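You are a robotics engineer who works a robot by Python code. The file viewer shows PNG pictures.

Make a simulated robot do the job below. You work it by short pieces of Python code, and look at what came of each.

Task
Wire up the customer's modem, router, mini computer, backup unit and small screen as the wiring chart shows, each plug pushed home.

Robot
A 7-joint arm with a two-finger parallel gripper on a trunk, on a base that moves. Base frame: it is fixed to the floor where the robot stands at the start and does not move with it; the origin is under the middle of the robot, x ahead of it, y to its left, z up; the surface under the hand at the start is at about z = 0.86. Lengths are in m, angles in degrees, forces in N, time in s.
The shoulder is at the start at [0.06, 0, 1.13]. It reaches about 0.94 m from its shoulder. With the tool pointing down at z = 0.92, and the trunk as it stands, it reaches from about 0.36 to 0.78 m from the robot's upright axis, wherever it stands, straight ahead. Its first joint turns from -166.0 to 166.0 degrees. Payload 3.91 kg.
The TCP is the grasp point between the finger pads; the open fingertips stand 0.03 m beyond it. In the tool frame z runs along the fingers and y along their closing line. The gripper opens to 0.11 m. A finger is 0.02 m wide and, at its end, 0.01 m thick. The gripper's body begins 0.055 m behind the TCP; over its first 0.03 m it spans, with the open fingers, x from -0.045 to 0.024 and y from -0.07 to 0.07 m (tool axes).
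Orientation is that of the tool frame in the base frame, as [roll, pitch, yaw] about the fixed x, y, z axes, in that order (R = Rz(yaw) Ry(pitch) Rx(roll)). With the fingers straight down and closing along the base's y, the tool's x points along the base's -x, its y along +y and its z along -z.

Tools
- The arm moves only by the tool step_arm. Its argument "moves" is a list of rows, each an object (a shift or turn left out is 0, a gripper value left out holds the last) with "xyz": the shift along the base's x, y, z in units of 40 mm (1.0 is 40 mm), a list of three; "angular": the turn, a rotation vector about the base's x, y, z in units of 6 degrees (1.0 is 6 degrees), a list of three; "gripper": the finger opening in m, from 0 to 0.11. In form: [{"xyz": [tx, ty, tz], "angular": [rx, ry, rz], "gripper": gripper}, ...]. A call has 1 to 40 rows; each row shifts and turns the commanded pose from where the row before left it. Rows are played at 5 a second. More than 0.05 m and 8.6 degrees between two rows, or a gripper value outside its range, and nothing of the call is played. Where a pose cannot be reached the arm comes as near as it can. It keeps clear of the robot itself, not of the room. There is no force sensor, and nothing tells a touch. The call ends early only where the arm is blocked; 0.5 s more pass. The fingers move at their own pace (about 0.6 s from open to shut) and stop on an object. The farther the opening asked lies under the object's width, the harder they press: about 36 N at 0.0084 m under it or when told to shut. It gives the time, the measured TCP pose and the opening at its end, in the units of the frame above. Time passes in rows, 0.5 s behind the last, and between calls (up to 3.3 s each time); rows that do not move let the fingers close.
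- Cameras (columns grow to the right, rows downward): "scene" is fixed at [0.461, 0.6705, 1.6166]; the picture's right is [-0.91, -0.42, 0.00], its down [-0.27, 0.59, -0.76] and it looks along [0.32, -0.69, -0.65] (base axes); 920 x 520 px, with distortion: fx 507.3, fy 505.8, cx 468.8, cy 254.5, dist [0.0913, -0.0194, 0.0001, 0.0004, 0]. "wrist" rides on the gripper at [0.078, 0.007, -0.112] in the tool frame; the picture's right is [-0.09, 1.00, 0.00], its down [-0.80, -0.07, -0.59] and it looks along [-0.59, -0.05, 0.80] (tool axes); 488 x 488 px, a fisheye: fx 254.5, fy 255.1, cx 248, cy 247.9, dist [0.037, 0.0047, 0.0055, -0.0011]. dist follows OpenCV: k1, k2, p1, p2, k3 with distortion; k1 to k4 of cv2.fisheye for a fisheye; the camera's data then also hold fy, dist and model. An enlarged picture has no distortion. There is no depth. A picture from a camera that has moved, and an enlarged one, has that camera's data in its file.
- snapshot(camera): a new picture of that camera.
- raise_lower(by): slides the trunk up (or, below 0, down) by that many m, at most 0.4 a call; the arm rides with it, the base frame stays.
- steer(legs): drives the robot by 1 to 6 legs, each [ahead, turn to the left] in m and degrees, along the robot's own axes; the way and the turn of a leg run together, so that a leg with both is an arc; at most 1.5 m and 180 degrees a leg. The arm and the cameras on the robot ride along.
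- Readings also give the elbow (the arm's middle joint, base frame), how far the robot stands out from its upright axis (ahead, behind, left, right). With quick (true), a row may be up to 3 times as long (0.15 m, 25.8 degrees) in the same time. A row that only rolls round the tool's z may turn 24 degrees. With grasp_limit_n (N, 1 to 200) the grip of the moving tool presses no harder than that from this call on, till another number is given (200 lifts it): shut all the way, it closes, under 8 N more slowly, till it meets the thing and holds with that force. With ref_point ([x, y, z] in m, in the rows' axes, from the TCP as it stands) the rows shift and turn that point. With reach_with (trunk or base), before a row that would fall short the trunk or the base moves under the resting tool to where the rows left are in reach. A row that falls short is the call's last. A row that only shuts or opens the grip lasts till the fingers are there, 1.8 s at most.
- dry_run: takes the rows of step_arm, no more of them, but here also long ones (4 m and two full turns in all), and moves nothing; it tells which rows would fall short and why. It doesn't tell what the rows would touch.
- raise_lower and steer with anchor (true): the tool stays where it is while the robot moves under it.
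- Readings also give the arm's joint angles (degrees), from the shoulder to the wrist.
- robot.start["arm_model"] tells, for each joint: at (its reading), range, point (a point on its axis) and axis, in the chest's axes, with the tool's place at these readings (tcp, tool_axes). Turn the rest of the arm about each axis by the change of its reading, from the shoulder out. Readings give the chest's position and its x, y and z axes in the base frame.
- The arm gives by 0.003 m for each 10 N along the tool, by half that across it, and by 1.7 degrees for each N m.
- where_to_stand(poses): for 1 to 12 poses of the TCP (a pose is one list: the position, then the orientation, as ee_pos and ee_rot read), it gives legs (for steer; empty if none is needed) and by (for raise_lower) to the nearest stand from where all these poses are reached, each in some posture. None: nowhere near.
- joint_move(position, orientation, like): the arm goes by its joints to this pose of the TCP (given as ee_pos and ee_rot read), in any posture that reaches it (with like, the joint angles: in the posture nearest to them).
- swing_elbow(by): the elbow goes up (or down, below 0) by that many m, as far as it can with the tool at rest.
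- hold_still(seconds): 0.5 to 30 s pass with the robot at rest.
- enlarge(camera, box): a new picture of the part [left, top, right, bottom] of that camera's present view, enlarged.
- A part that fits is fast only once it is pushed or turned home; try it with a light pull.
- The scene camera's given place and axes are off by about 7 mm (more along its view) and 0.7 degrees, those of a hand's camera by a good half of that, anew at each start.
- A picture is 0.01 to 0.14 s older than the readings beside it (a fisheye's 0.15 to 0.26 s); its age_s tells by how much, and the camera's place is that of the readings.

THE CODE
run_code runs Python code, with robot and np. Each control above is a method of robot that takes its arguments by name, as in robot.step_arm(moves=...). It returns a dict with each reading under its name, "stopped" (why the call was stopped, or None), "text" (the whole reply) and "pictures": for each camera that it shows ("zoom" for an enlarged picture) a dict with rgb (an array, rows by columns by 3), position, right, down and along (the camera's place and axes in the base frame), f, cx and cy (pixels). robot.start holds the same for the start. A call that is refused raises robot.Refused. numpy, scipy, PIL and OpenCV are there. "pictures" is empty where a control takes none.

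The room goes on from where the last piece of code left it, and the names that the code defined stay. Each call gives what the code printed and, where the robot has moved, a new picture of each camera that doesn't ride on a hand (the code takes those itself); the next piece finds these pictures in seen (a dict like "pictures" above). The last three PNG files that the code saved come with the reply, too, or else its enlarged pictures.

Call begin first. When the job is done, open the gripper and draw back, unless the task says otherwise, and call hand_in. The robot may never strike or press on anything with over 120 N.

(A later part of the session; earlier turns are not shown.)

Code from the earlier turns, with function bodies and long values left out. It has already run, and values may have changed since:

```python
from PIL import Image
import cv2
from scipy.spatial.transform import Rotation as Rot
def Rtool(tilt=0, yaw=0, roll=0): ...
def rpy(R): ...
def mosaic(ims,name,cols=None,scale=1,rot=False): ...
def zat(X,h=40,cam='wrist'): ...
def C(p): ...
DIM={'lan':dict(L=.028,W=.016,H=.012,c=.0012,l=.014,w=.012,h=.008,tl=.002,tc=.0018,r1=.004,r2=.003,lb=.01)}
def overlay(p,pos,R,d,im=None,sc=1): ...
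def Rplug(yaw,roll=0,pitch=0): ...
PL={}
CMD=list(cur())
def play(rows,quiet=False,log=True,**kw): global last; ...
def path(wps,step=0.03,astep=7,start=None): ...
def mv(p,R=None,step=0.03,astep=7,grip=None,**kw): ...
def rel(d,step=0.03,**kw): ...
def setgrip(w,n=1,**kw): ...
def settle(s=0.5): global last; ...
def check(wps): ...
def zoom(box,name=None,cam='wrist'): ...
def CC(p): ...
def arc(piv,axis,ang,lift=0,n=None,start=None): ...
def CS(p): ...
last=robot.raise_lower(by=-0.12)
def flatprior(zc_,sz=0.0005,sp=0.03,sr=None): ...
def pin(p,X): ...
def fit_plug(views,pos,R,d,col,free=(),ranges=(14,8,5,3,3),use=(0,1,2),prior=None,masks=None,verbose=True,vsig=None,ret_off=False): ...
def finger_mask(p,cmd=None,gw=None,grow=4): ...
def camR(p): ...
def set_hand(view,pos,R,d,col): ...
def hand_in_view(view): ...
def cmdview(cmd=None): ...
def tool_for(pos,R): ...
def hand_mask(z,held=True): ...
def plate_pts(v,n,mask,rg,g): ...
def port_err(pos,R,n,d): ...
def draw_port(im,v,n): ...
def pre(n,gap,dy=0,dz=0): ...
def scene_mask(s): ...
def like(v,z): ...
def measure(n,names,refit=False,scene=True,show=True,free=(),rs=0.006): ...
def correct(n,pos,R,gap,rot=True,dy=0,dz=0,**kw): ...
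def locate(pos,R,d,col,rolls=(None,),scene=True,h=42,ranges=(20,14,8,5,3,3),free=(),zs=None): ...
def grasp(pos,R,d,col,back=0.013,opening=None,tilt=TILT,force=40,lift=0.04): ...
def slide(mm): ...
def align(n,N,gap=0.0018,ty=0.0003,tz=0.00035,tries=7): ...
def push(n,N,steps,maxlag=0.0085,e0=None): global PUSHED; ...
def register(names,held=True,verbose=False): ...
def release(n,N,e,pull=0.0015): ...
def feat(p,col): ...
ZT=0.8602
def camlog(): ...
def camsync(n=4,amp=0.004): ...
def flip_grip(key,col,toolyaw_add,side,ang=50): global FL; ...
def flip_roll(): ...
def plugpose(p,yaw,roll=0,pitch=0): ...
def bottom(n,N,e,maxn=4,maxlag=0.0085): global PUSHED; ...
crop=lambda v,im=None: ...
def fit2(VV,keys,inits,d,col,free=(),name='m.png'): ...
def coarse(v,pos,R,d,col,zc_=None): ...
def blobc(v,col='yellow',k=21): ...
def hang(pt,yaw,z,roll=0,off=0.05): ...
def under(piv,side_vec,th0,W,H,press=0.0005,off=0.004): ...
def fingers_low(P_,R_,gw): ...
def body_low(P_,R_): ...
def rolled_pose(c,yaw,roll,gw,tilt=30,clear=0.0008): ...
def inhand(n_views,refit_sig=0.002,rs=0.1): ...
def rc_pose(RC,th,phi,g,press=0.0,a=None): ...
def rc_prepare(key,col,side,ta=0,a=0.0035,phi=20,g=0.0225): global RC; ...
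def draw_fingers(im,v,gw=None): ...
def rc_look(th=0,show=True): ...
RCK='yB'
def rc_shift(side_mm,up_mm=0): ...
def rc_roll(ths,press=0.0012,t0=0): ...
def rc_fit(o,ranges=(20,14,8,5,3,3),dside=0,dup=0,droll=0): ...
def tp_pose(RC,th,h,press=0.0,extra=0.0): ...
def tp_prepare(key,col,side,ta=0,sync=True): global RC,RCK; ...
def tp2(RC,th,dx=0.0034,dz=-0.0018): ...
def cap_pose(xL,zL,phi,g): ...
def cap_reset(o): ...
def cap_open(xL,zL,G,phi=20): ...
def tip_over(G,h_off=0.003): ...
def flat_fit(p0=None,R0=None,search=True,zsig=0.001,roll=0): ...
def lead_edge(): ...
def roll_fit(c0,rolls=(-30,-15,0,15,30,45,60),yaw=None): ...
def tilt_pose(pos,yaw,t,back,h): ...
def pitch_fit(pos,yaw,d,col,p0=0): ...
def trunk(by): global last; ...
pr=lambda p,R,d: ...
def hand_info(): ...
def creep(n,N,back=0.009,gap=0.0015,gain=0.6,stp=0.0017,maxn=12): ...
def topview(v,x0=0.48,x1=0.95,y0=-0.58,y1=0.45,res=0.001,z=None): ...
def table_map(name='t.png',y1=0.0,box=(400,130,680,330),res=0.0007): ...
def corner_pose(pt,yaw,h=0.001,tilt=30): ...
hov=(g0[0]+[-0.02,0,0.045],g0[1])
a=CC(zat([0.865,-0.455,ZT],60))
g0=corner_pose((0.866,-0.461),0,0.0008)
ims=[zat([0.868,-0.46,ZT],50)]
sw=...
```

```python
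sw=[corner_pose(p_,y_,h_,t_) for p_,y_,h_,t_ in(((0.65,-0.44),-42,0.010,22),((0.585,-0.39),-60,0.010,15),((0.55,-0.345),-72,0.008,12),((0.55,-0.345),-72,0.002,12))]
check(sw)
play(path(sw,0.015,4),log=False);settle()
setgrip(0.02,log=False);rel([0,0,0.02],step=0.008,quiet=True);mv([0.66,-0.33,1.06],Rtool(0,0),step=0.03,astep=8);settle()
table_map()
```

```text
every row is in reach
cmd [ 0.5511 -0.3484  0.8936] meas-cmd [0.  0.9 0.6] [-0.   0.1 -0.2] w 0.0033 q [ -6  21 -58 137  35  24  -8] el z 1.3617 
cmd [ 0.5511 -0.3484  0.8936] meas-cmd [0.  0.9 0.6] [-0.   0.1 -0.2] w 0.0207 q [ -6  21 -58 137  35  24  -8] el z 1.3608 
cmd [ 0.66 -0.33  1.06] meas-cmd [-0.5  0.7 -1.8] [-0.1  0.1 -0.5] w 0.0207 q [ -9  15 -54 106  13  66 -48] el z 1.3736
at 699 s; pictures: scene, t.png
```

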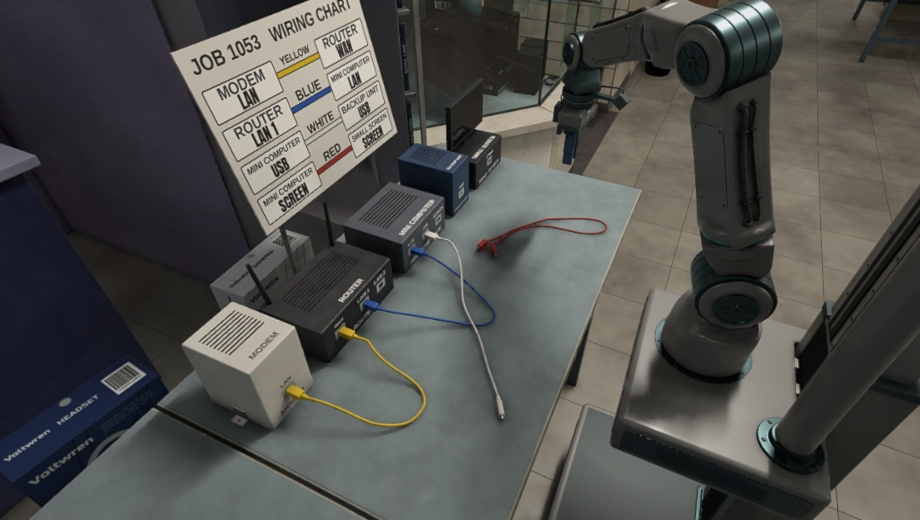

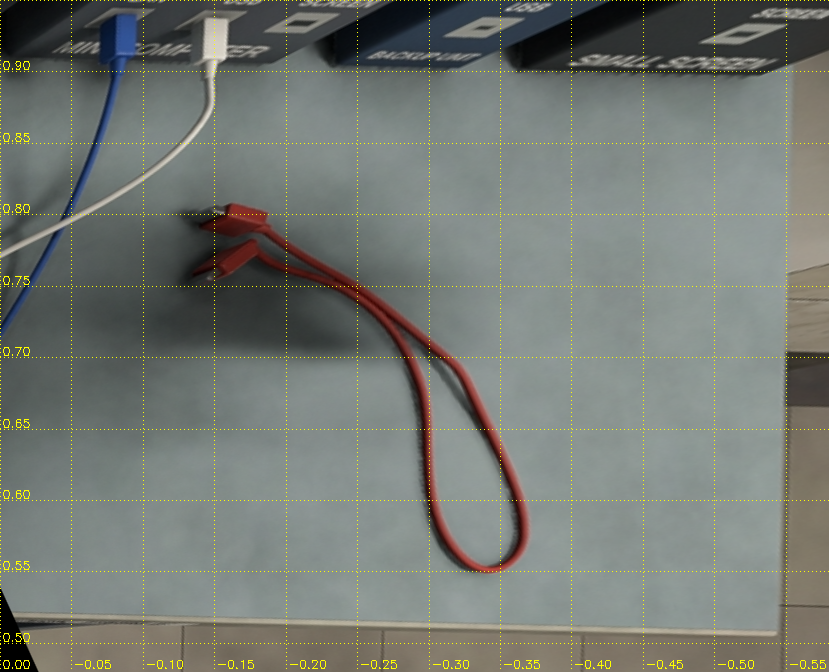

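```python
d=DIM['hdmi']
w=[(np.array([0.76,-0.2,1.03]),Rtool(0,50),0.022),(np.array([0.79,-0.16,0.96]),Rtool(0,88),0.022)]
check([x[:2] for x in w]);play(path(w,0.03,8));settle();camsync()
v=CC(zat([0.78,-0.16,0.87],50));s=CS(zat([0.78,-0.16,0.87],20,'scene'))
fit2([v,s],['r1','r2'],[(np.array([0.7955,-0.143,0.8712]),Rplug(88,90)),(np.array([0.753,-0.147,0.8712]),Rplug(125,90))],d,'red')
```

```text
every row is in reach
cmd [ 0.79 -0.16  0.96] meas-cmd [ 0.9 -0.3 -1. ] [ 0.3 -0.1 -0.1] w 0.0217 q [ -10   25  -26  104   14   54 -110] el z 1.3443 
camsync mm [ 0.48 -2.43 -0.26] sd [0.85 0.81 0.2 ] deg [ 0.28 -0.24 -0.46]
n [130, 124] med px [0.45, 0.78] pos [ 0.7949 -0.1404  0.8717] rpy [93.4 -0.2 75. ] {} [[-0.8, -0.1, -0.2], [0.4, 0.1, 0.1]]
n [33, 33] med px [0.61, 0.5] pos [ 0.7541 -0.1486  0.8706] rpy [ 73.4  -5.2 126.1] {} [[-0.1, -0.0, 0.0], [0.1, 0.0, -0.0]]
at 707 s; pictures: scene, m.png
```

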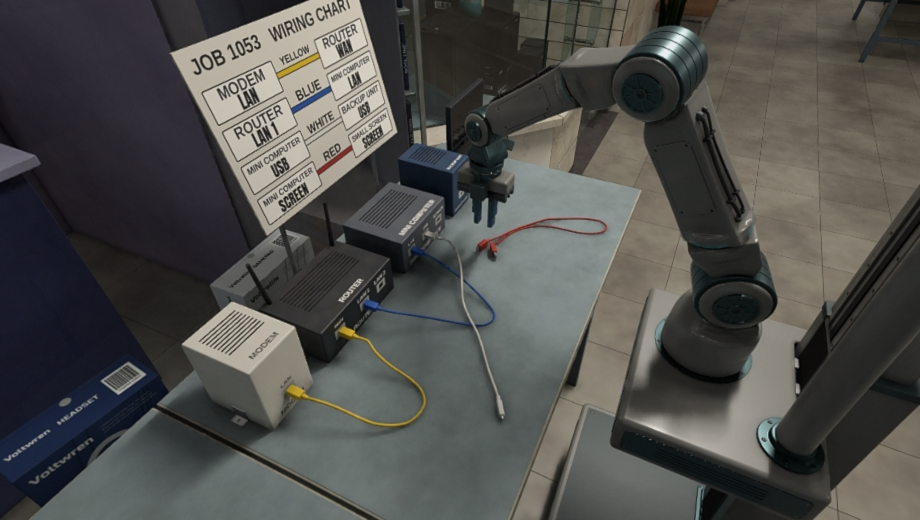

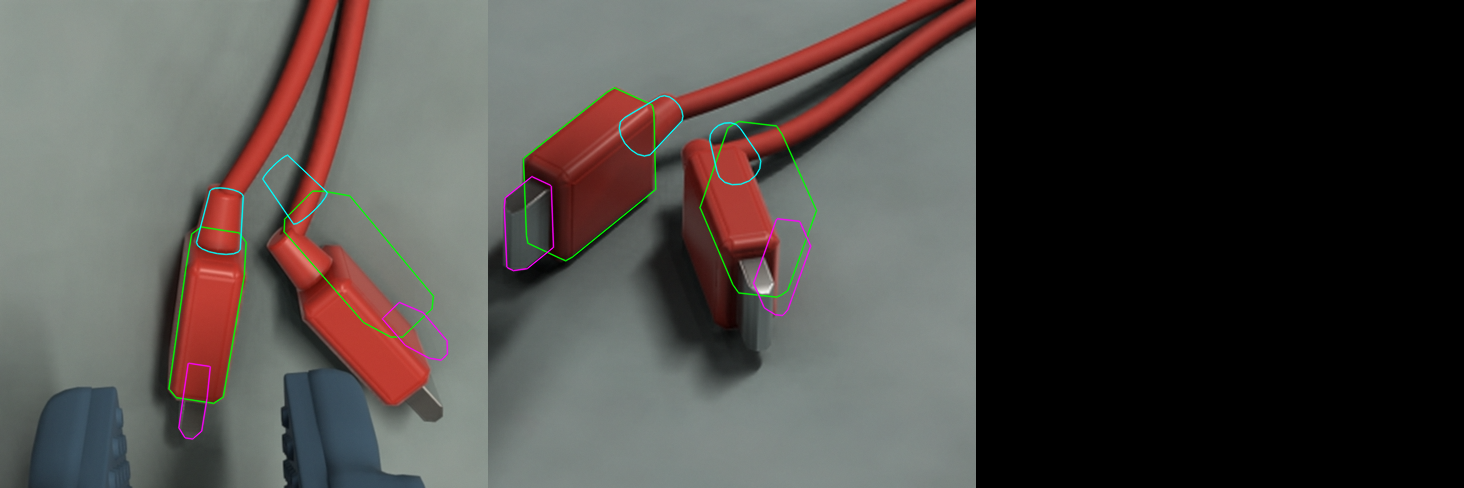

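```python
pos,R,d=PL['r1'];yaw=rpy(R)[2];ax=Rplug(yaw)[:,0];c=pos-ax*0.010
mv([c[0],c[1],0.93],Rtool(0,yaw),grip=0.0185);settle()
v=CC(zat(c,42))
pos,R,d=fit_plug([v],pos,R,d,'red',prior=flatprior(0.8712,0.0003,0.02),masks=[finger_mask(v,grow=3)],ranges=(14,8,5,3,3))
yaw=rpy(R)[2];ax=Rplug(yaw)[:,0];c=pos-ax*0.010
g=np.array([c[0],c[1],ZT+0.0135+0.03])
mv(g+[0,0,0.012],Rtool(0,yaw),quiet=True);settle();a1=CC(zat(c,42))
mosaic([draw_fingers(overlay(v,pos,R,d),v),draw_fingers(overlay(a1,pos,R,d),a1)],'m.png')
```

```text
cmd [ 0.7923 -0.1501  0.93  ] meas-cmd [ 0.8  3.  -0.5] [-0.1  0.1  0. ] w 0.0186 q [-14  28 -29 106  17  50 -99] el z 1.3293 
n [192] med px [0.43] pos [ 0.7949 -0.1403  0.8712] rpy [89.7 -0.1 74.5] {}
at 709 s; pictures: scene, m.png
```

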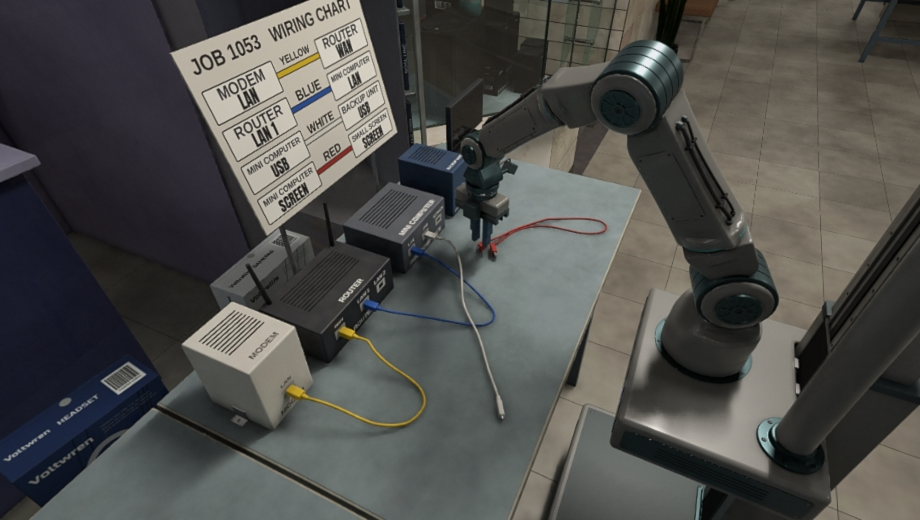

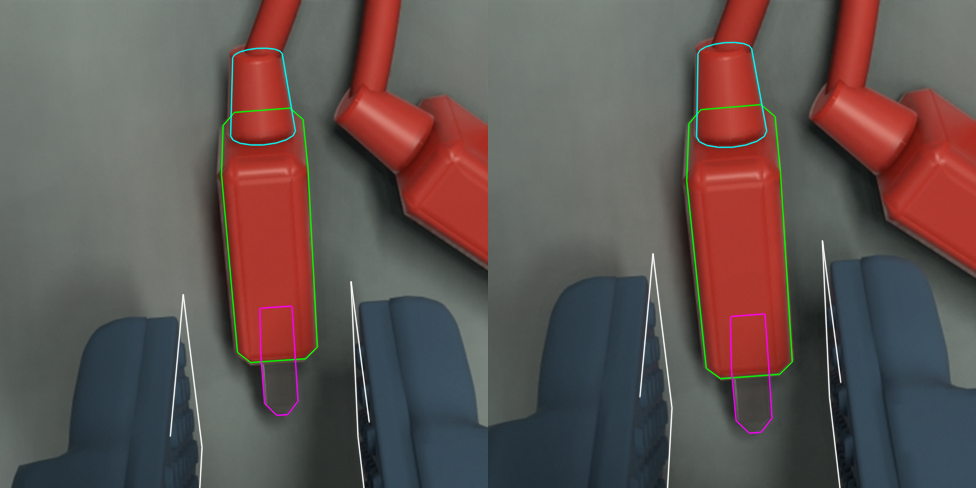

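```python
mv(g,Rtool(0,yaw),step=0.006,quiet=True);settle()
setgrip(0,grasp_limit_n=15,log=False);settle()
v=CC(zat(c,42));set_hand(v,pos,R,d,'red')
def edge_pose(x,y,yaw_,h): return plugpose([x,y,0.8712+h],yaw_,90)
w=[edge_pose(*a) for a in((0.797,-0.1405,72,0.012),(0.815,-0.16,55,0.018),(0.84,-0.22,35,0.018),(0.85,-0.30,15,0.018),(0.845,-0.38,-5,0.018),(0.835,-0.45,-15,0.012))]
check(w);play(path(w,0.018,5),log=False);settle()
table_map()
```

```text
cmd [ 0.7922 -0.1499  0.9037] meas-cmd [-0.4  2.   7.3] [-0.   0.2  0.2] w 0.0183 q [-13  30 -28 106  18  48 -99] el z 1.325 
cmd [ 0.7922 -0.1499  0.9037] meas-cmd [0.1 2.4 1.8] [-0.2 -0.   0.1] w 0.0105 q [-13  31 -28 107  19  47 -99] el z 1.3222 
every row is in reach
cmd [ 0.8254 -0.4476  0.9158] meas-cmd [-0.3  2.2  0.5] [0.3 0.1 0.4] w 0.0102 q [ 14  55 -44  68  38  71 -43] el z 1.2098
at 717 s; pictures: scene, t.png
```

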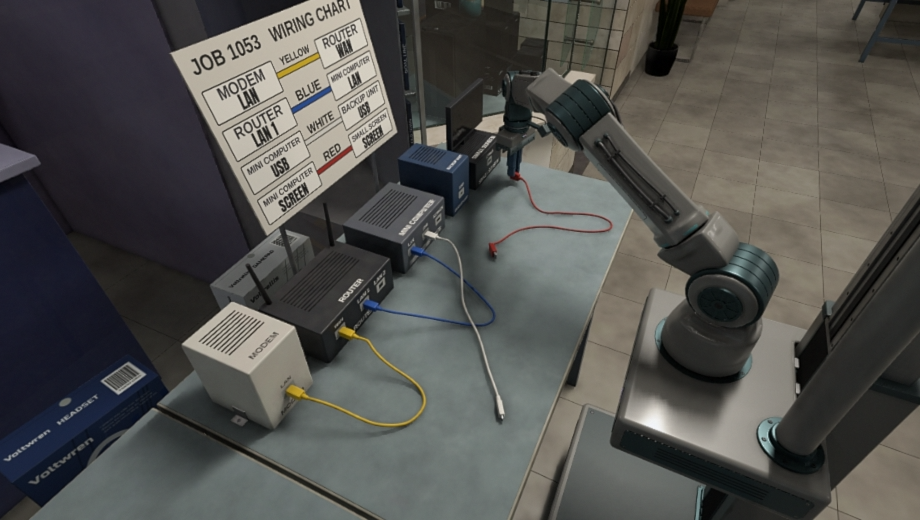

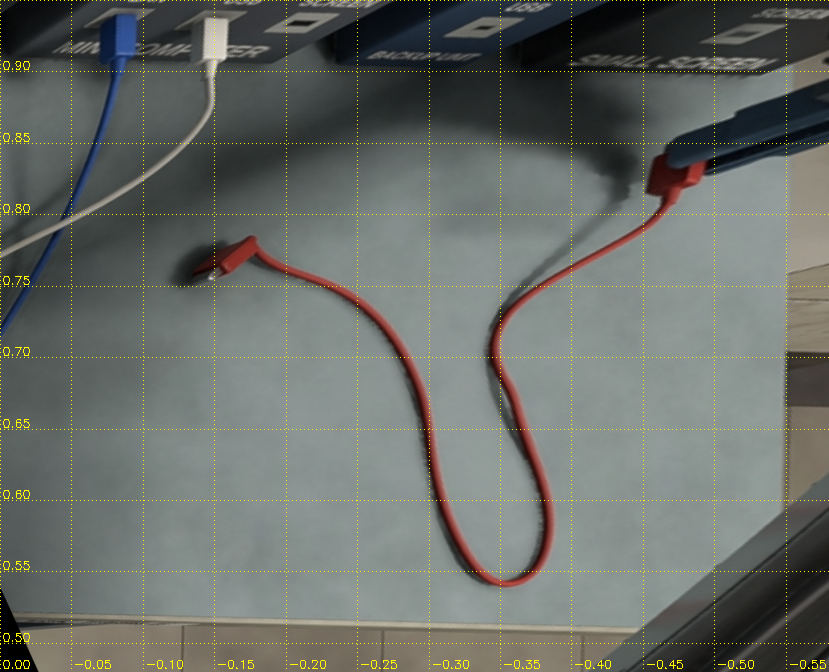

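```python
mv(*edge_pose(0.815,-0.41,-3,0.012),step=0.018,astep=5);settle();camsync()
p0,R0=hand_in_view(cmdview())
v=CC(zat(p0-R0[:,0]*0.012,42));s=CS(zat(p0-R0[:,0]*0.012,20,'scene'));ty=CMD[1][:,1]
pr=lambda p,R,d:np.r_[Rot.from_matrix(R@R0.T).as_rotvec()/0.1,(p-p0)/0.003,R[:,0]@ty/0.005,R[:,1]@ty/0.005]
o=fit_plug([v,s],p0,R0,d,'red',prior=pr,masks=[finger_mask(v,grow=1),scene_mask(s)],vsig=[.02,.5],ranges=(14,10,8,5,3,3))
print(np.round((o[0]-p0)*1e3,1));set_hand(v,*o,'red')
print('plug centre in tool',np.round(CMD[1].T@(o[0]-o[1][:,0]*0.014-CMD[0])*1e3,1))
mosaic([draw_fingers(overlay(v,*o),v),overlay(s,*o)[:488,216:704]],'m.png')
```

```text
cmd [ 0.8051 -0.4097  0.9158] meas-cmd [0.2 2.1 0.2] [-0.   0.4  0.2] w 0.0102 q [  9  49 -43  80  34  65 -54] el z 1.2408 
camsync mm [-1.33  1.45  0.41] sd [0.43 0.6  0.44] deg [-0.01  0.37  0.15]
n [175, 103] med px [0.58, 0.34] pos [ 0.8129 -0.4089  0.881 ] rpy [90.3  0.9 -2.7] {} [[-0.0, 0.0, -0.0], [0.5, -0.1, 0.4]]
[-0.6 -0.3 -2.5]
plug centre in tool [ 4.6 -0.4 35. ]
at 723 s; pictures: scene, m.png
```

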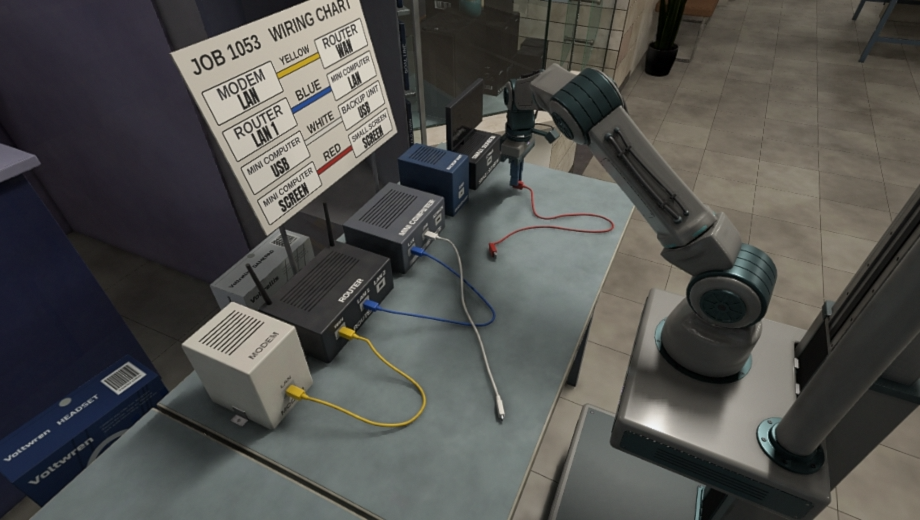

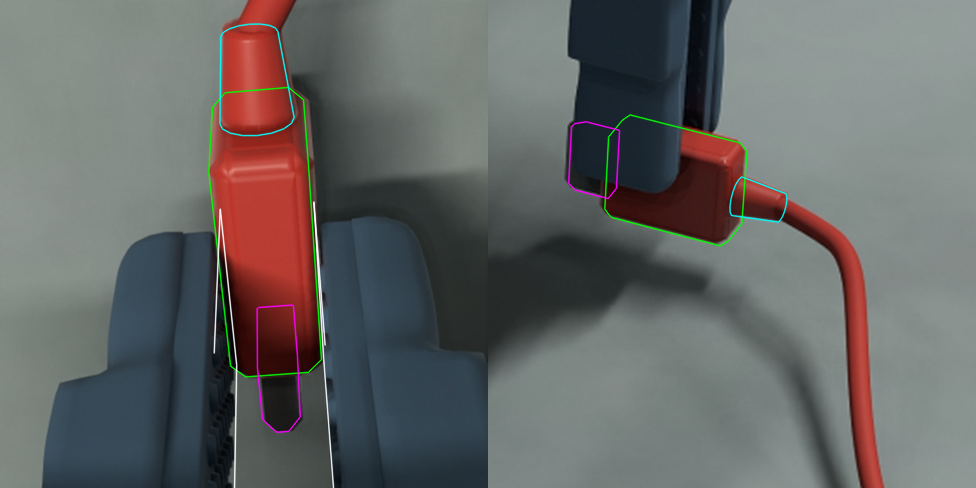

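```python
side=1;yaw=-3.0;ax=Rplug(yaw)[:,0];nl=Rplug(yaw)[:,1]
pos=np.array([0.813,-0.409,0.8715]);g,Rg=plugpose(pos,yaw,90);c=pos-ax*0.014
piv=np.array([c[0],c[1],ZT])+side*nl*d['H']/2
for ang in (46,48,50,52):
    wps=arc(piv,-side*ax,ang,0.0015,start=(g,Rg));print(ang,round(body_low(*wps[-1])*1e3,1),round(fingers_low(*wps[-1],0.0105)*1e3,1))
wps=arc(piv,-side*ax,50,0.0015,start=(g,Rg));check([(g,Rg)]+wps)
```

```text
46 23.3 5.2
48 19.1 4.6
50 14.9 3.9
52 10.7 3.2
every row is in reach
at 723 s; pictures: scene
```

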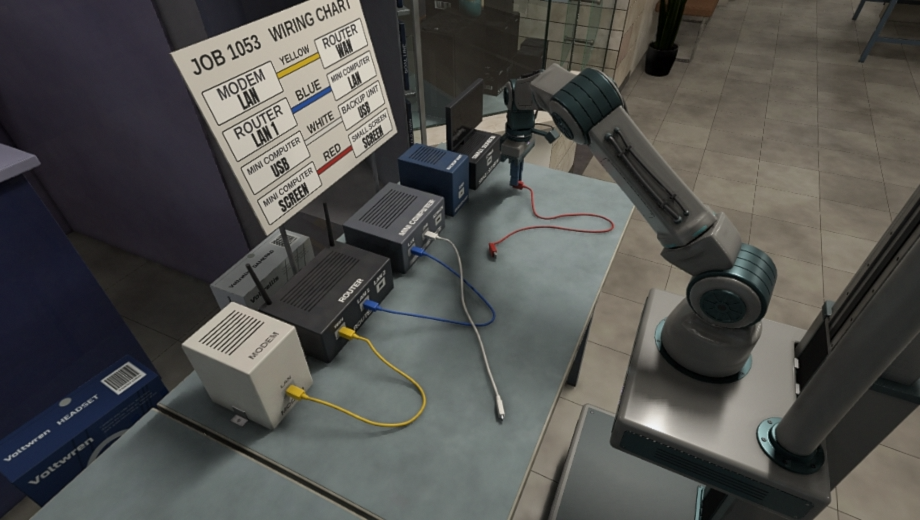

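```python
mv(g,Rg,step=0.005,log=False)
FL=dict(wps=wps,c=c+nl*0.015,yaw=yaw,d=d,ta=0,nl=nl*side)
a=flip_roll()
```

```text
cmd [ 0.8033 -0.4081  0.9065] meas-cmd [3.  0.1 0.3] [ 0.3 -0.1  0.4] w 0.0102 q [  9  49 -42  81  35  63 -55] el z 1.2408 
cmd [ 0.8053 -0.3709  0.8951] meas-cmd [ 2.  0. -0.] [0.2 0.2 0.3] w 0.0102 q [-29  67 -70 101  24  29 -29] el z 1.1472 
cmd [ 0.7998 -0.3933  0.955 ] meas-cmd [ 2.2  0.2 -1. ] [ 0.3 -0.3  0.1] w 0.0802 q [  5  46 -48  81  36  68 -54] el z 1.2588
at 733 s; pictures: scene, m.png
```

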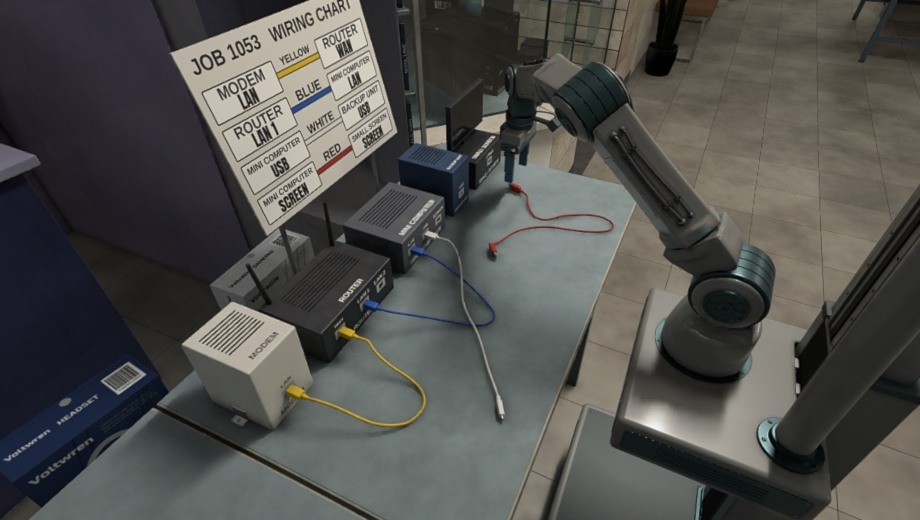

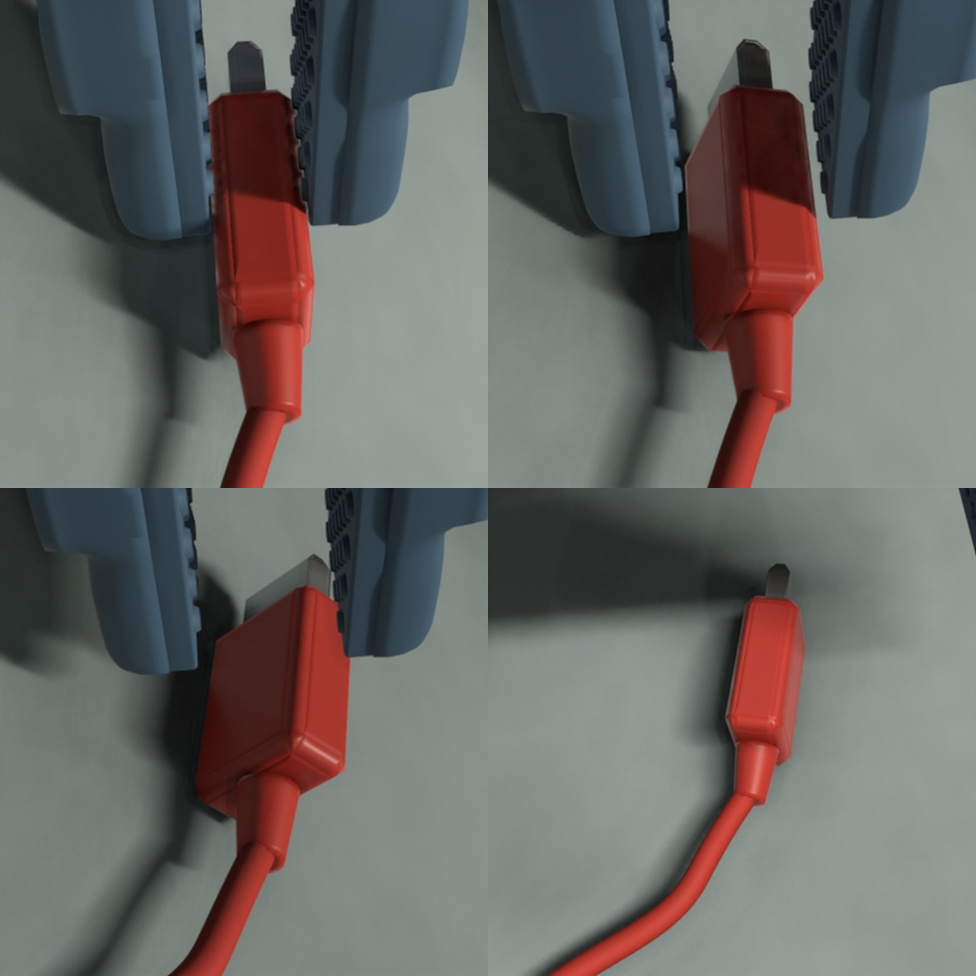

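```python
d2=dict(DIM['hdmi']);d2.update(c=0.002,L=0.028,W=0.021,H=0.011)
camsync()
v1=CC(zat([0.80,-0.408,0.87],36));s1=CS(zat([0.80,-0.408,0.87],15,'scene'))
mv([0.80,-0.365,0.945],Rtool(0,10,25),grip=0.09,quiet=True);settle();v2=C(zat([0.80,-0.408,0.87],36));s2=CS(zat([0.80,-0.408,0.87],15,'scene'))
mv([0.77,-0.44,0.945],Rtool(20,-10,-20),grip=0.09,quiet=True);settle();v3=C(zat([0.80,-0.408,0.87],36))
p0=coarse(v1,np.array([0.814,-0.409,0.8712]),Rplug(-8,90),d2,'red')
p0,R0,_=fit_plug([v1],p0,Rplug(-8,90),d2,'red',prior=flatprior(0.8712,0.0003,0.02),ranges=(20,14,8,5,3,3))
VV=[v1,v2,v3,s2]
o=fit_plug(VV,p0,R0,d2,'red',free=('L','W','H','l','w','h'),vsig=[.6,.8,.8,.5],ranges=(20,14,8,5,3,3,3))
mosaic([crop(v,overlay(v,o[0]+of,*o[1:])) for v,of in zip(VV,fit_plug.off)],'m.png',2)
```

```text
camsync mm [ 0.45 -0.53 -0.98] sd [0.57 0.73 0.87] deg [ 0.27 -0.3   0.07]
n [152] med px [1.3] pos [ 0.8155 -0.4063  0.8712] rpy [ 95.9   0.3 -13.6] {} 
n [193, 168, 115, 142] med px [0.3, 0.31, 0.19, 0.62] pos [ 0.8159 -0.408   0.8718] rpy [ 83.4  -0.6 -17.3] {'L': 27.84, 'W': 20.94, 'H': 10.59, 'l': 8.77, 'w': 14.49, 'h': 4.3} [[-0.4, 0.3, -0.5], [-0.7, -0.3, -0.1], [-0.0, -0.1, 0.2], [0.6, -0.0, 0.3]]
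at 741 s; pictures: scene, m.png
```

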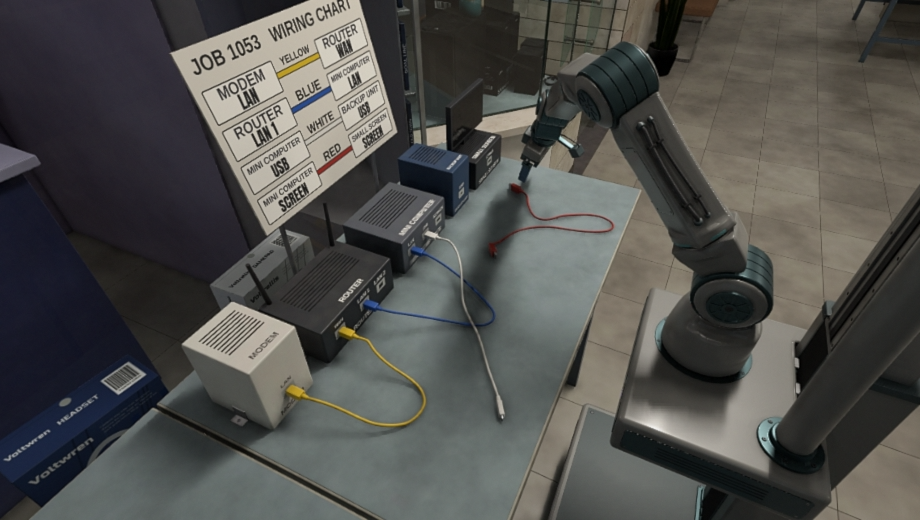

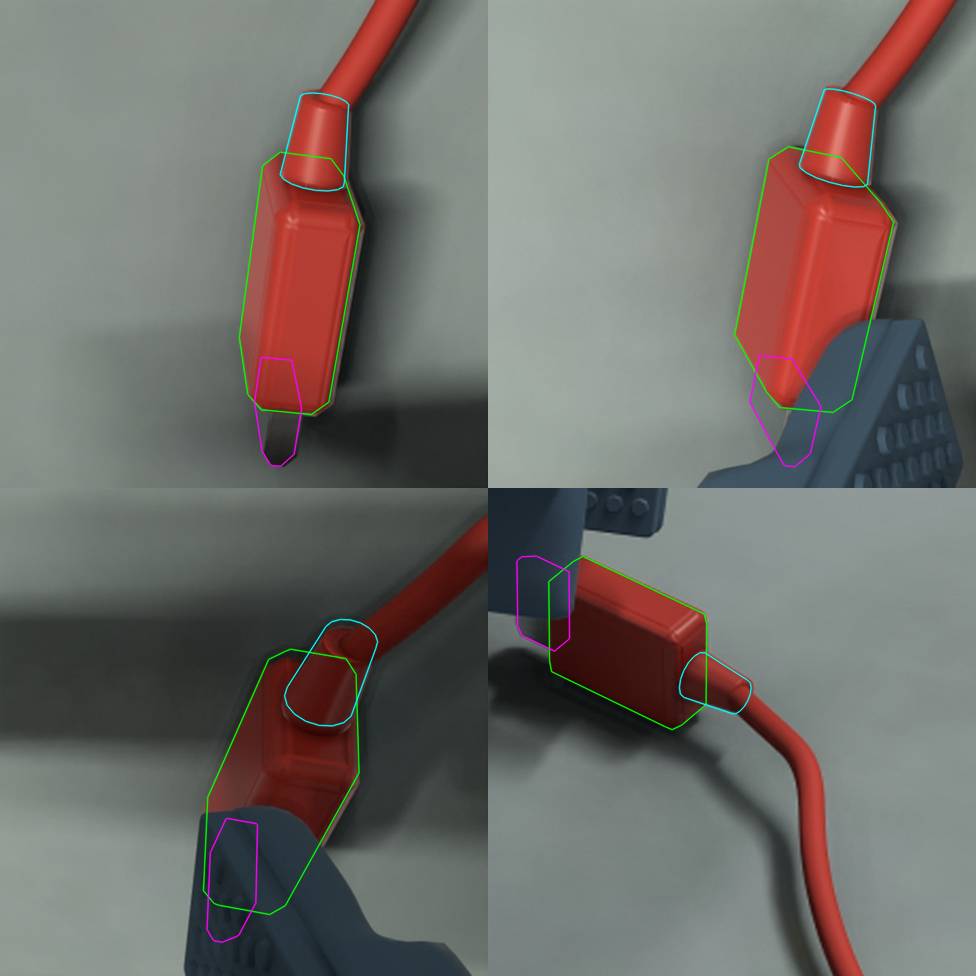

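```python
DIM['hdmi']=dict(d2,L=0.028,W=0.021,H=0.0108,l=0.009,w=0.014,h=0.0044);d=DIM['hdmi']
PL['r1']=(o[0],o[1],d)
mv([0.802,-0.404,0.94],Rtool(0,-17),grip=0.04);settle();camsync()
def tp_prepare2(key,col,side,ta=0):
    global RC,RCK
    RCK=key;pos,R,d=PL[key];c=pos-R[:,0]*0.014
    v=CC(zat(c,42));R0=R.copy();pos=coarse(v,pos,R,d,col)
    pr=lambda p,R_,d:np.array([R_[2,0]/0.02,(p[2]-ZT-(d['W']*abs(R_[2,1])+d['H']*abs(R_[2,2]))/2)/0.0003,(R_[2,2]-R0[2,2])/0.03])
    pos,R,d=fit_plug([v],pos,R,d,col,prior=pr,masks=[finger_mask(v,grow=3)],ranges=(20,14,8,5,3,3))
    PL[key]=(pos,R,d);yaw=rpy(R)[2];ax=Rplug(yaw)[:,0];s=Rplug(yaw)[:,1]*side;c=pos-ax*0.014
    V=np.array([c+R[:,1]*a*d['W']/2+R[:,2]*b*d['H']/2 for a in(-1,1) for b in(-1,1)]);low=V[np.argsort(V[:,2])[:2]];p=low[np.argmax(low@s)]
    RC=dict(d=d,s=s,ax=ax,side=side,yaw=yaw,ta=ta,c=c,piv=np.array([p[0],p[1],ZT]),col=col)
    return overlay(v,pos,R,d)
im0=tp_prepare2('r1','red',1)
ims,o=tip_over(0.023)
cap_reset(o);print(lead_edge())
mosaic([im0]+ims,'m.png')
```

```text
cmd [ 0.802 -0.404  0.94 ] meas-cmd [ 1.4 -0.  -0.6] [ 0.2 -0.1 -0.1] w 0.0586 q [  5  49 -50  80  39  69 -42] el z 1.2443 
camsync mm [-0.03 -0.25  0.69] sd [0.17 0.6  0.42] deg [ 0.09  0.12 -0.12]
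n [172] med px [0.38] pos [ 0.8152 -0.4088  0.8712] rpy [ 84.1  -0.3 -17.1] {} 
cmd [ 0.8042 -0.3969  0.9007] meas-cmd [1.1 1.2 3.6] [-0.  -0.1  0.1] w 0.0228 q [  4  51 -50  83  41  65 -44] el z 1.2286 
n [0] med px [] pos [ 0.8224 -0.3846  0.8717] rpy [75.   0.  -7.1] {} 
(np.float64(0.004880695401199661), np.float64(0.010500000000000065))
at 759 s; pictures: scene, m.png
```

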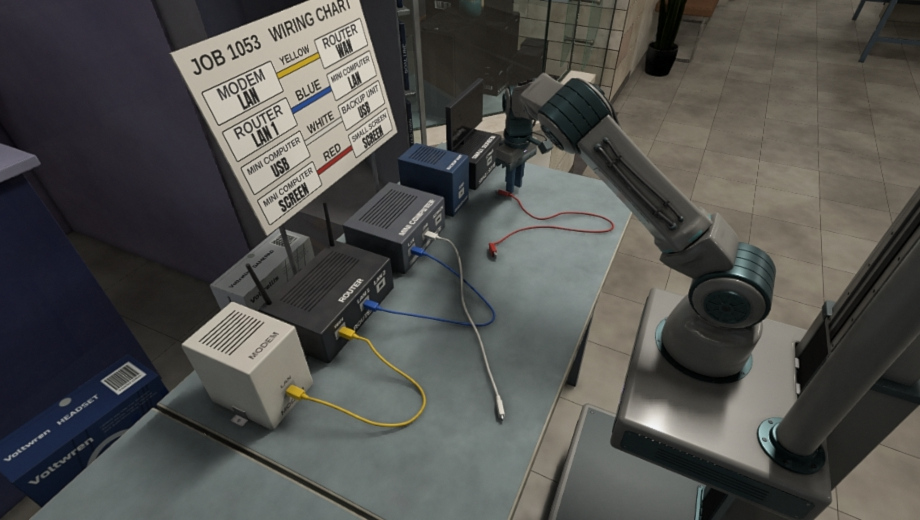

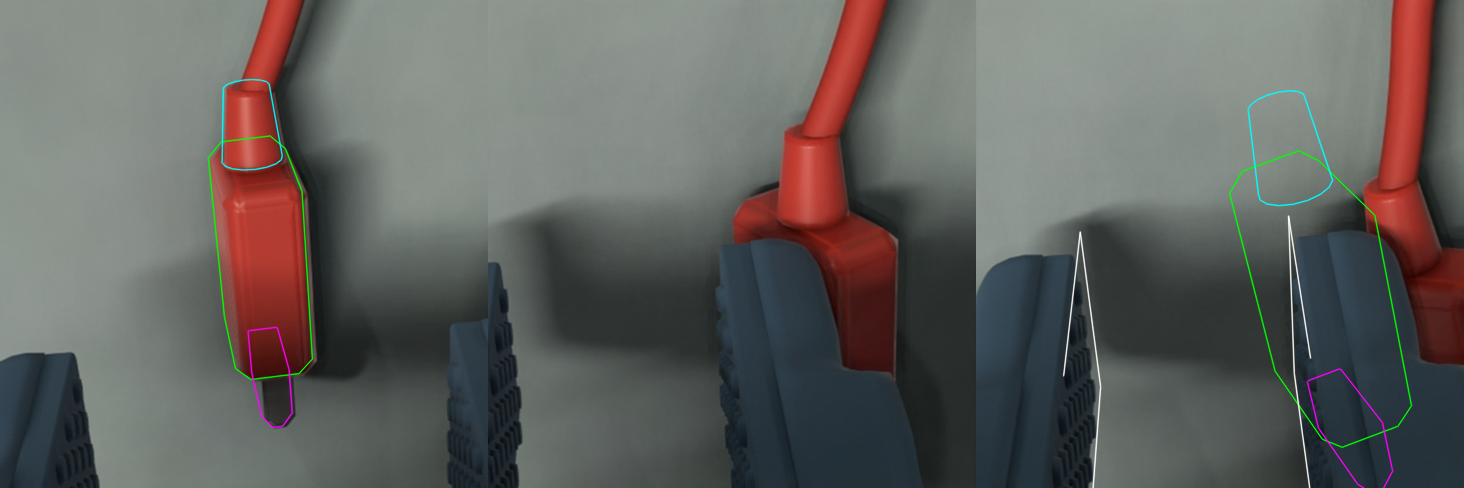

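```python
s=CS(zat([0.81,-0.37,0.87],16,'scene'));a=zat([0.81,-0.365,0.87],70)
mosaic([s['rgb'],a['rgb']],'m.png')
```

```text
at 759 s; pictures: m.png
```

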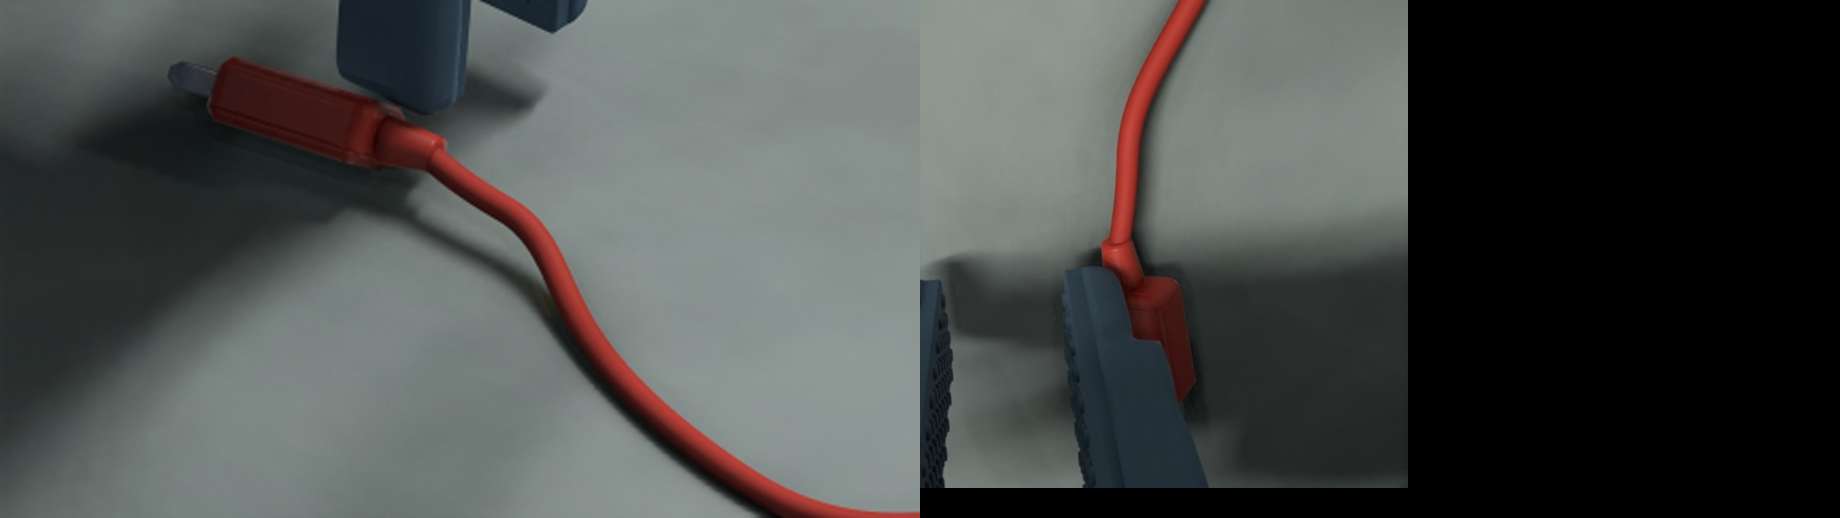

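```python
rel([0,0,0.008],step=0.002,log=False);settle();s1=zat([0.81,-0.37,0.87],16,'scene')
rel([0,0,0.03],step=0.01);mv([0.81,-0.375,0.945],Rtool(0,-5),grip=0.08);settle()
s=CS(zat([0.81,-0.37,0.87],16,'scene'));a=CC(zat([0.81,-0.375,0.87],50))
mosaic([s1['rgb'][:488,216:704],s['rgb'][:488,216:704],a['rgb']],'m.png')
```

```text
cmd [ 0.8042 -0.3969  0.9087] meas-cmd [ 2.8  1.  -1.4] [-0.2  0.1 -0.1] w 0.023 q [  4  51 -50  82  41  65 -43] el z 1.23 
cmd [ 0.8042 -0.3969  0.9387] meas-cmd [ 2.2  0.5 -0.8] [-0.2 -0.   0.2] w 0.023 q [  4  49 -51  81  39  68 -42] el z 1.2459 
cmd [ 0.81  -0.375  0.945] meas-cmd [ 1.9  0.8 -1.1] [-0.2  0.   0.1] w 0.0796 q [  1  47 -50  82  37  68 -51] el z 1.2542
at 764 s; pictures: scene, m.png
```

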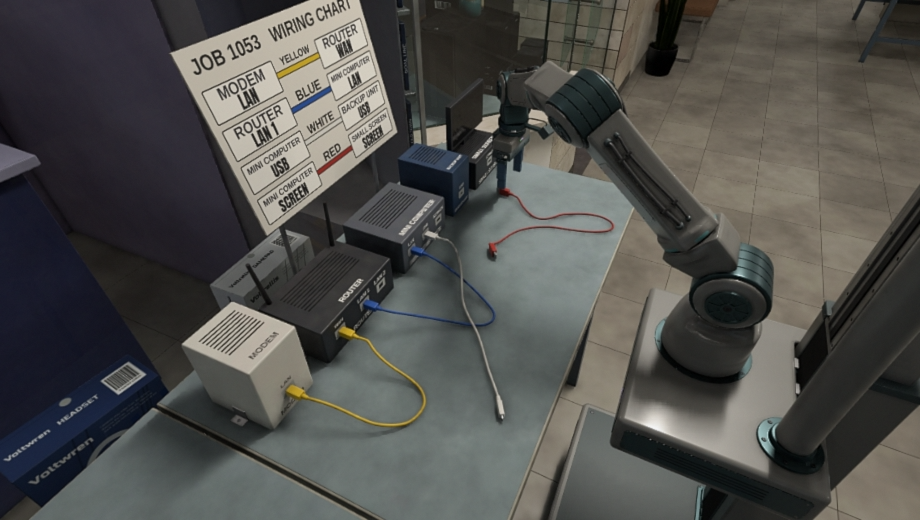

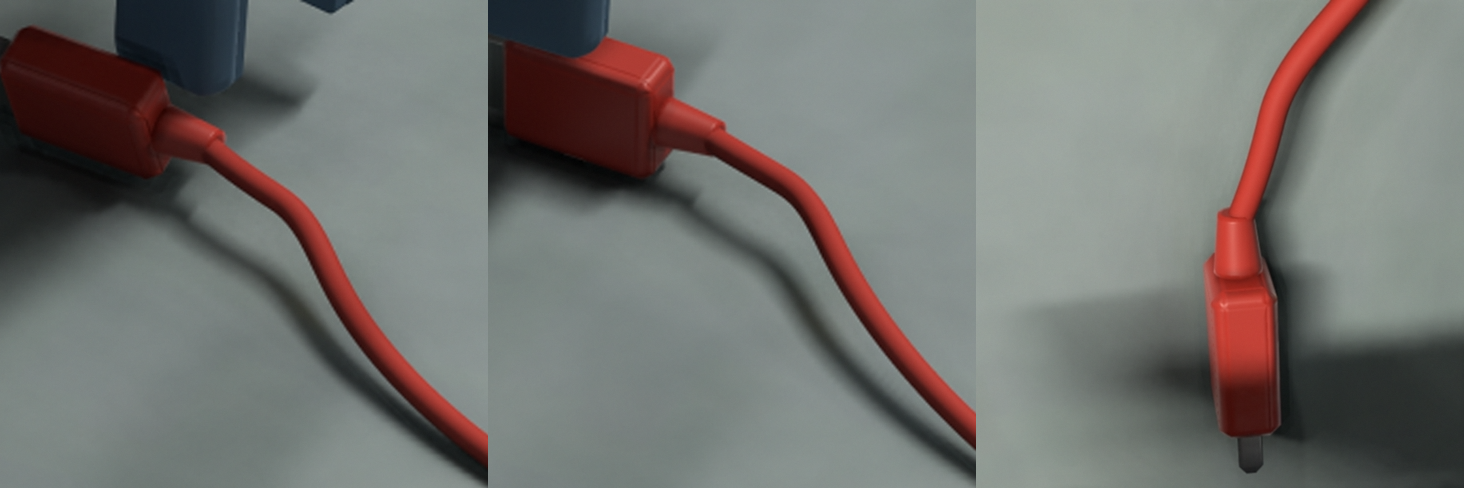

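```python
def edge_fit(p0,R0,d,col,scene=True,rs=0.3):
    c=p0-R0[:,0]*0.014;v=CC(zat(c,42));V=[v];mk=[finger_mask(v,grow=3)];sg=[.02]
    if scene: s=CS(zat(c,18,'scene'));V.append(s);mk.append(finger_mask(s,grow=8)|scene_mask(s));sg.append(.8)
    p0=coarse(v,p0,R0,d,col)
    pr=lambda p,R_,d:np.array([R_[2,0]/0.02,(p[2]-ZT-(d['W']*abs(R_[2,1])+d['H']*abs(R_[2,2]))/2)/0.0003,(R_[2,2]-R0[2,2])/rs])
    o=fit_plug(V,p0,R0,d,col,prior=pr,masks=mk,vsig=sg,ranges=(24,16,12,8,5,3,3))
    return [draw_fingers(overlay(v,*o),v)]+([overlay(s,o[0]+fit_plug.off[1],*o[1:])[:488,216:704]] if scene else []),o
def rc_set(o,col,side,G):
    global RC
    pos,R,d=o;yaw=rpy(R)[2];ax=Rplug(yaw)[:,0];s=Rplug(yaw)[:,1]*side;c=pos-ax*0.014
    V=np.array([c+R[:,1]*a*d['W']/2+R[:,2]*b*d['H']/2 for a in(-1,1) for b in(-1,1)]);low=V[np.argsort(V[:,2])[:2]];p=low[np.argmax(low@s)]
    y=R[:,1]*np.sign(R[2,1]);th0=np.degrees(np.arctan2(y@s,y[2]))
    RC=dict(d=d,s=s,ax=ax,side=side,yaw=yaw,ta=0,c=c,c2=c,piv=np.array([p[0],p[1],ZT]),col=col,G=G,th0=th0)
def top_pose(th,press,inner=0.003):
    d=RC['d'];t=np.radians(th)
    x=-d['H']*np.cos(t)+d['W']*np.sin(t);z=d['W']*np.cos(t)+d['H']*np.sin(t)
    return cap_pose(x-inner,z-press,0,RC['G'])[:2]
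camsync()
ims,o=edge_fit(np.array([0.83,-0.378,0.8712]),Rplug(-10,84),d,'red')
rc_set(o,'red',1,0.023);print(RC['th0'])
mosaic(ims,'m.png')
```

```text
camsync mm [ 0.43  0.04 -0.24] sd [0.28 0.55 0.33] deg [-0.19 -0.05 -0.01]
n [163, 117] med px [0.54, 0.36] pos [ 0.838  -0.3787  0.8711] rpy [85.5 -0.2 -6.3] {} [[-0.0, 0.0, -0.0], [0.9, -0.2, 0.7]]
4.463636958614826
at 768 s; pictures: scene, m.png
```

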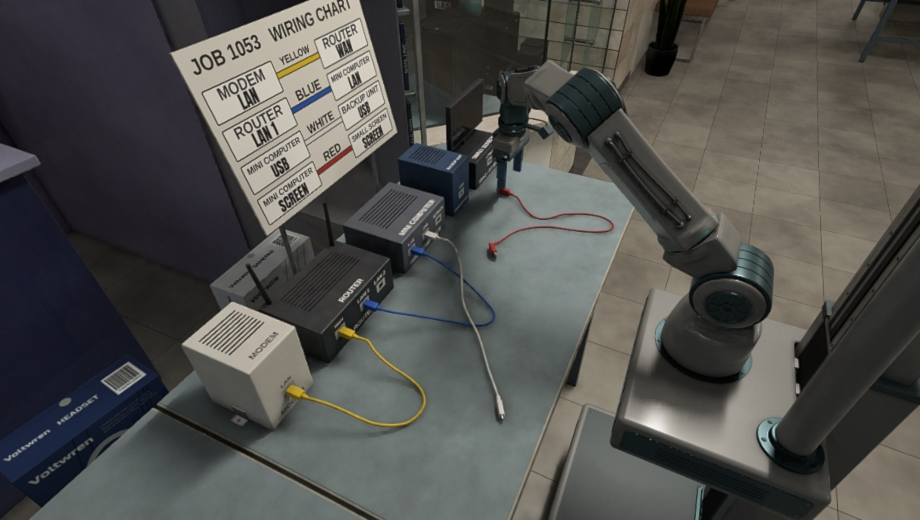

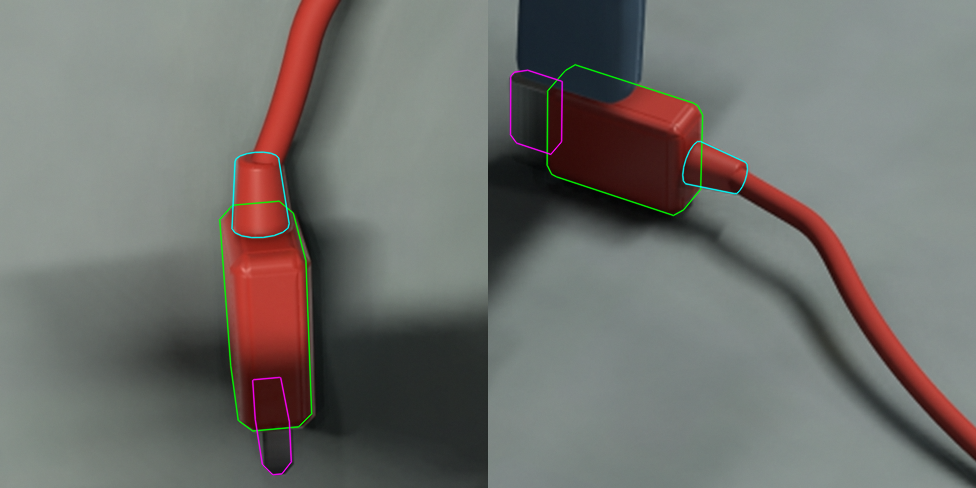

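```python
th0=RC['th0']
p,Rt=top_pose(th0,-0.008);mv(p+[0,0,0.012],Rt,grip=0.023,quiet=True);setgrip(0.023,quiet=True);mv(p,Rt,step=0.006);settle()
ims=[];im,o=edge_fit(o[0],o[1],d,'red',scene=False,rs=0.02);ims+=im;rc_set(o,'red',1,0.023)
mv(*top_pose(th0,0.0012),step=0.003,log=False);settle()
play(path([top_pose(t,0.0014) for t in(10,15,20,25,30,35)],0.002),log=False);settle()
v=CC(zat(RC['c']+RC['s']*0.005,42));s=CS(zat(RC['c'],16,'scene'))
def at_roll(th):
    d=RC['d'];t=np.radians(th);c=RC['piv']+RC['s']*(-d['H']/2*np.cos(t)+d['W']/2*np.sin(t))+[0,0,d['W']/2*np.cos(t)+d['H']/2*np.sin(t)]
    return c+RC['ax']*0.014,Rplug(RC['yaw'],(90-th)*RC['side']),d
ims+=[draw_fingers(overlay(v,*at_roll(35)),v),overlay(s,*at_roll(35))[:488,216:704]]
mosaic(ims,'m.png')
```

```text
cmd [ 0.822  -0.3961  0.92  ] meas-cmd [ 2.3  0.8 -0.8] [-0.  -0.2 -0.1] w 0.0239 q [  6  51 -47  78  38  67 -50] el z 1.2324 
n [106] med px [0.1] pos [ 0.8387 -0.3793  0.8711] rpy [85.9  0.2 -6.9] {} [[0.0, 0.0, -0.0]]
cmd [ 0.8225 -0.3965  0.9108] meas-cmd [1.1 1.4 0.6] [-0.1 -0.1  0.1] w 0.0238 q [  5  52 -48  78  40  67 -51] el z 1.2254 
cmd [ 0.8239 -0.3842  0.9122] meas-cmd [ 0.9  0.2 -0.7] [-0.1 -0.1  0.1] w 0.0239 q [  4  52 -48  80  40  66 -50] el z 1.2276
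at 776 s; pictures: scene, m.png
```

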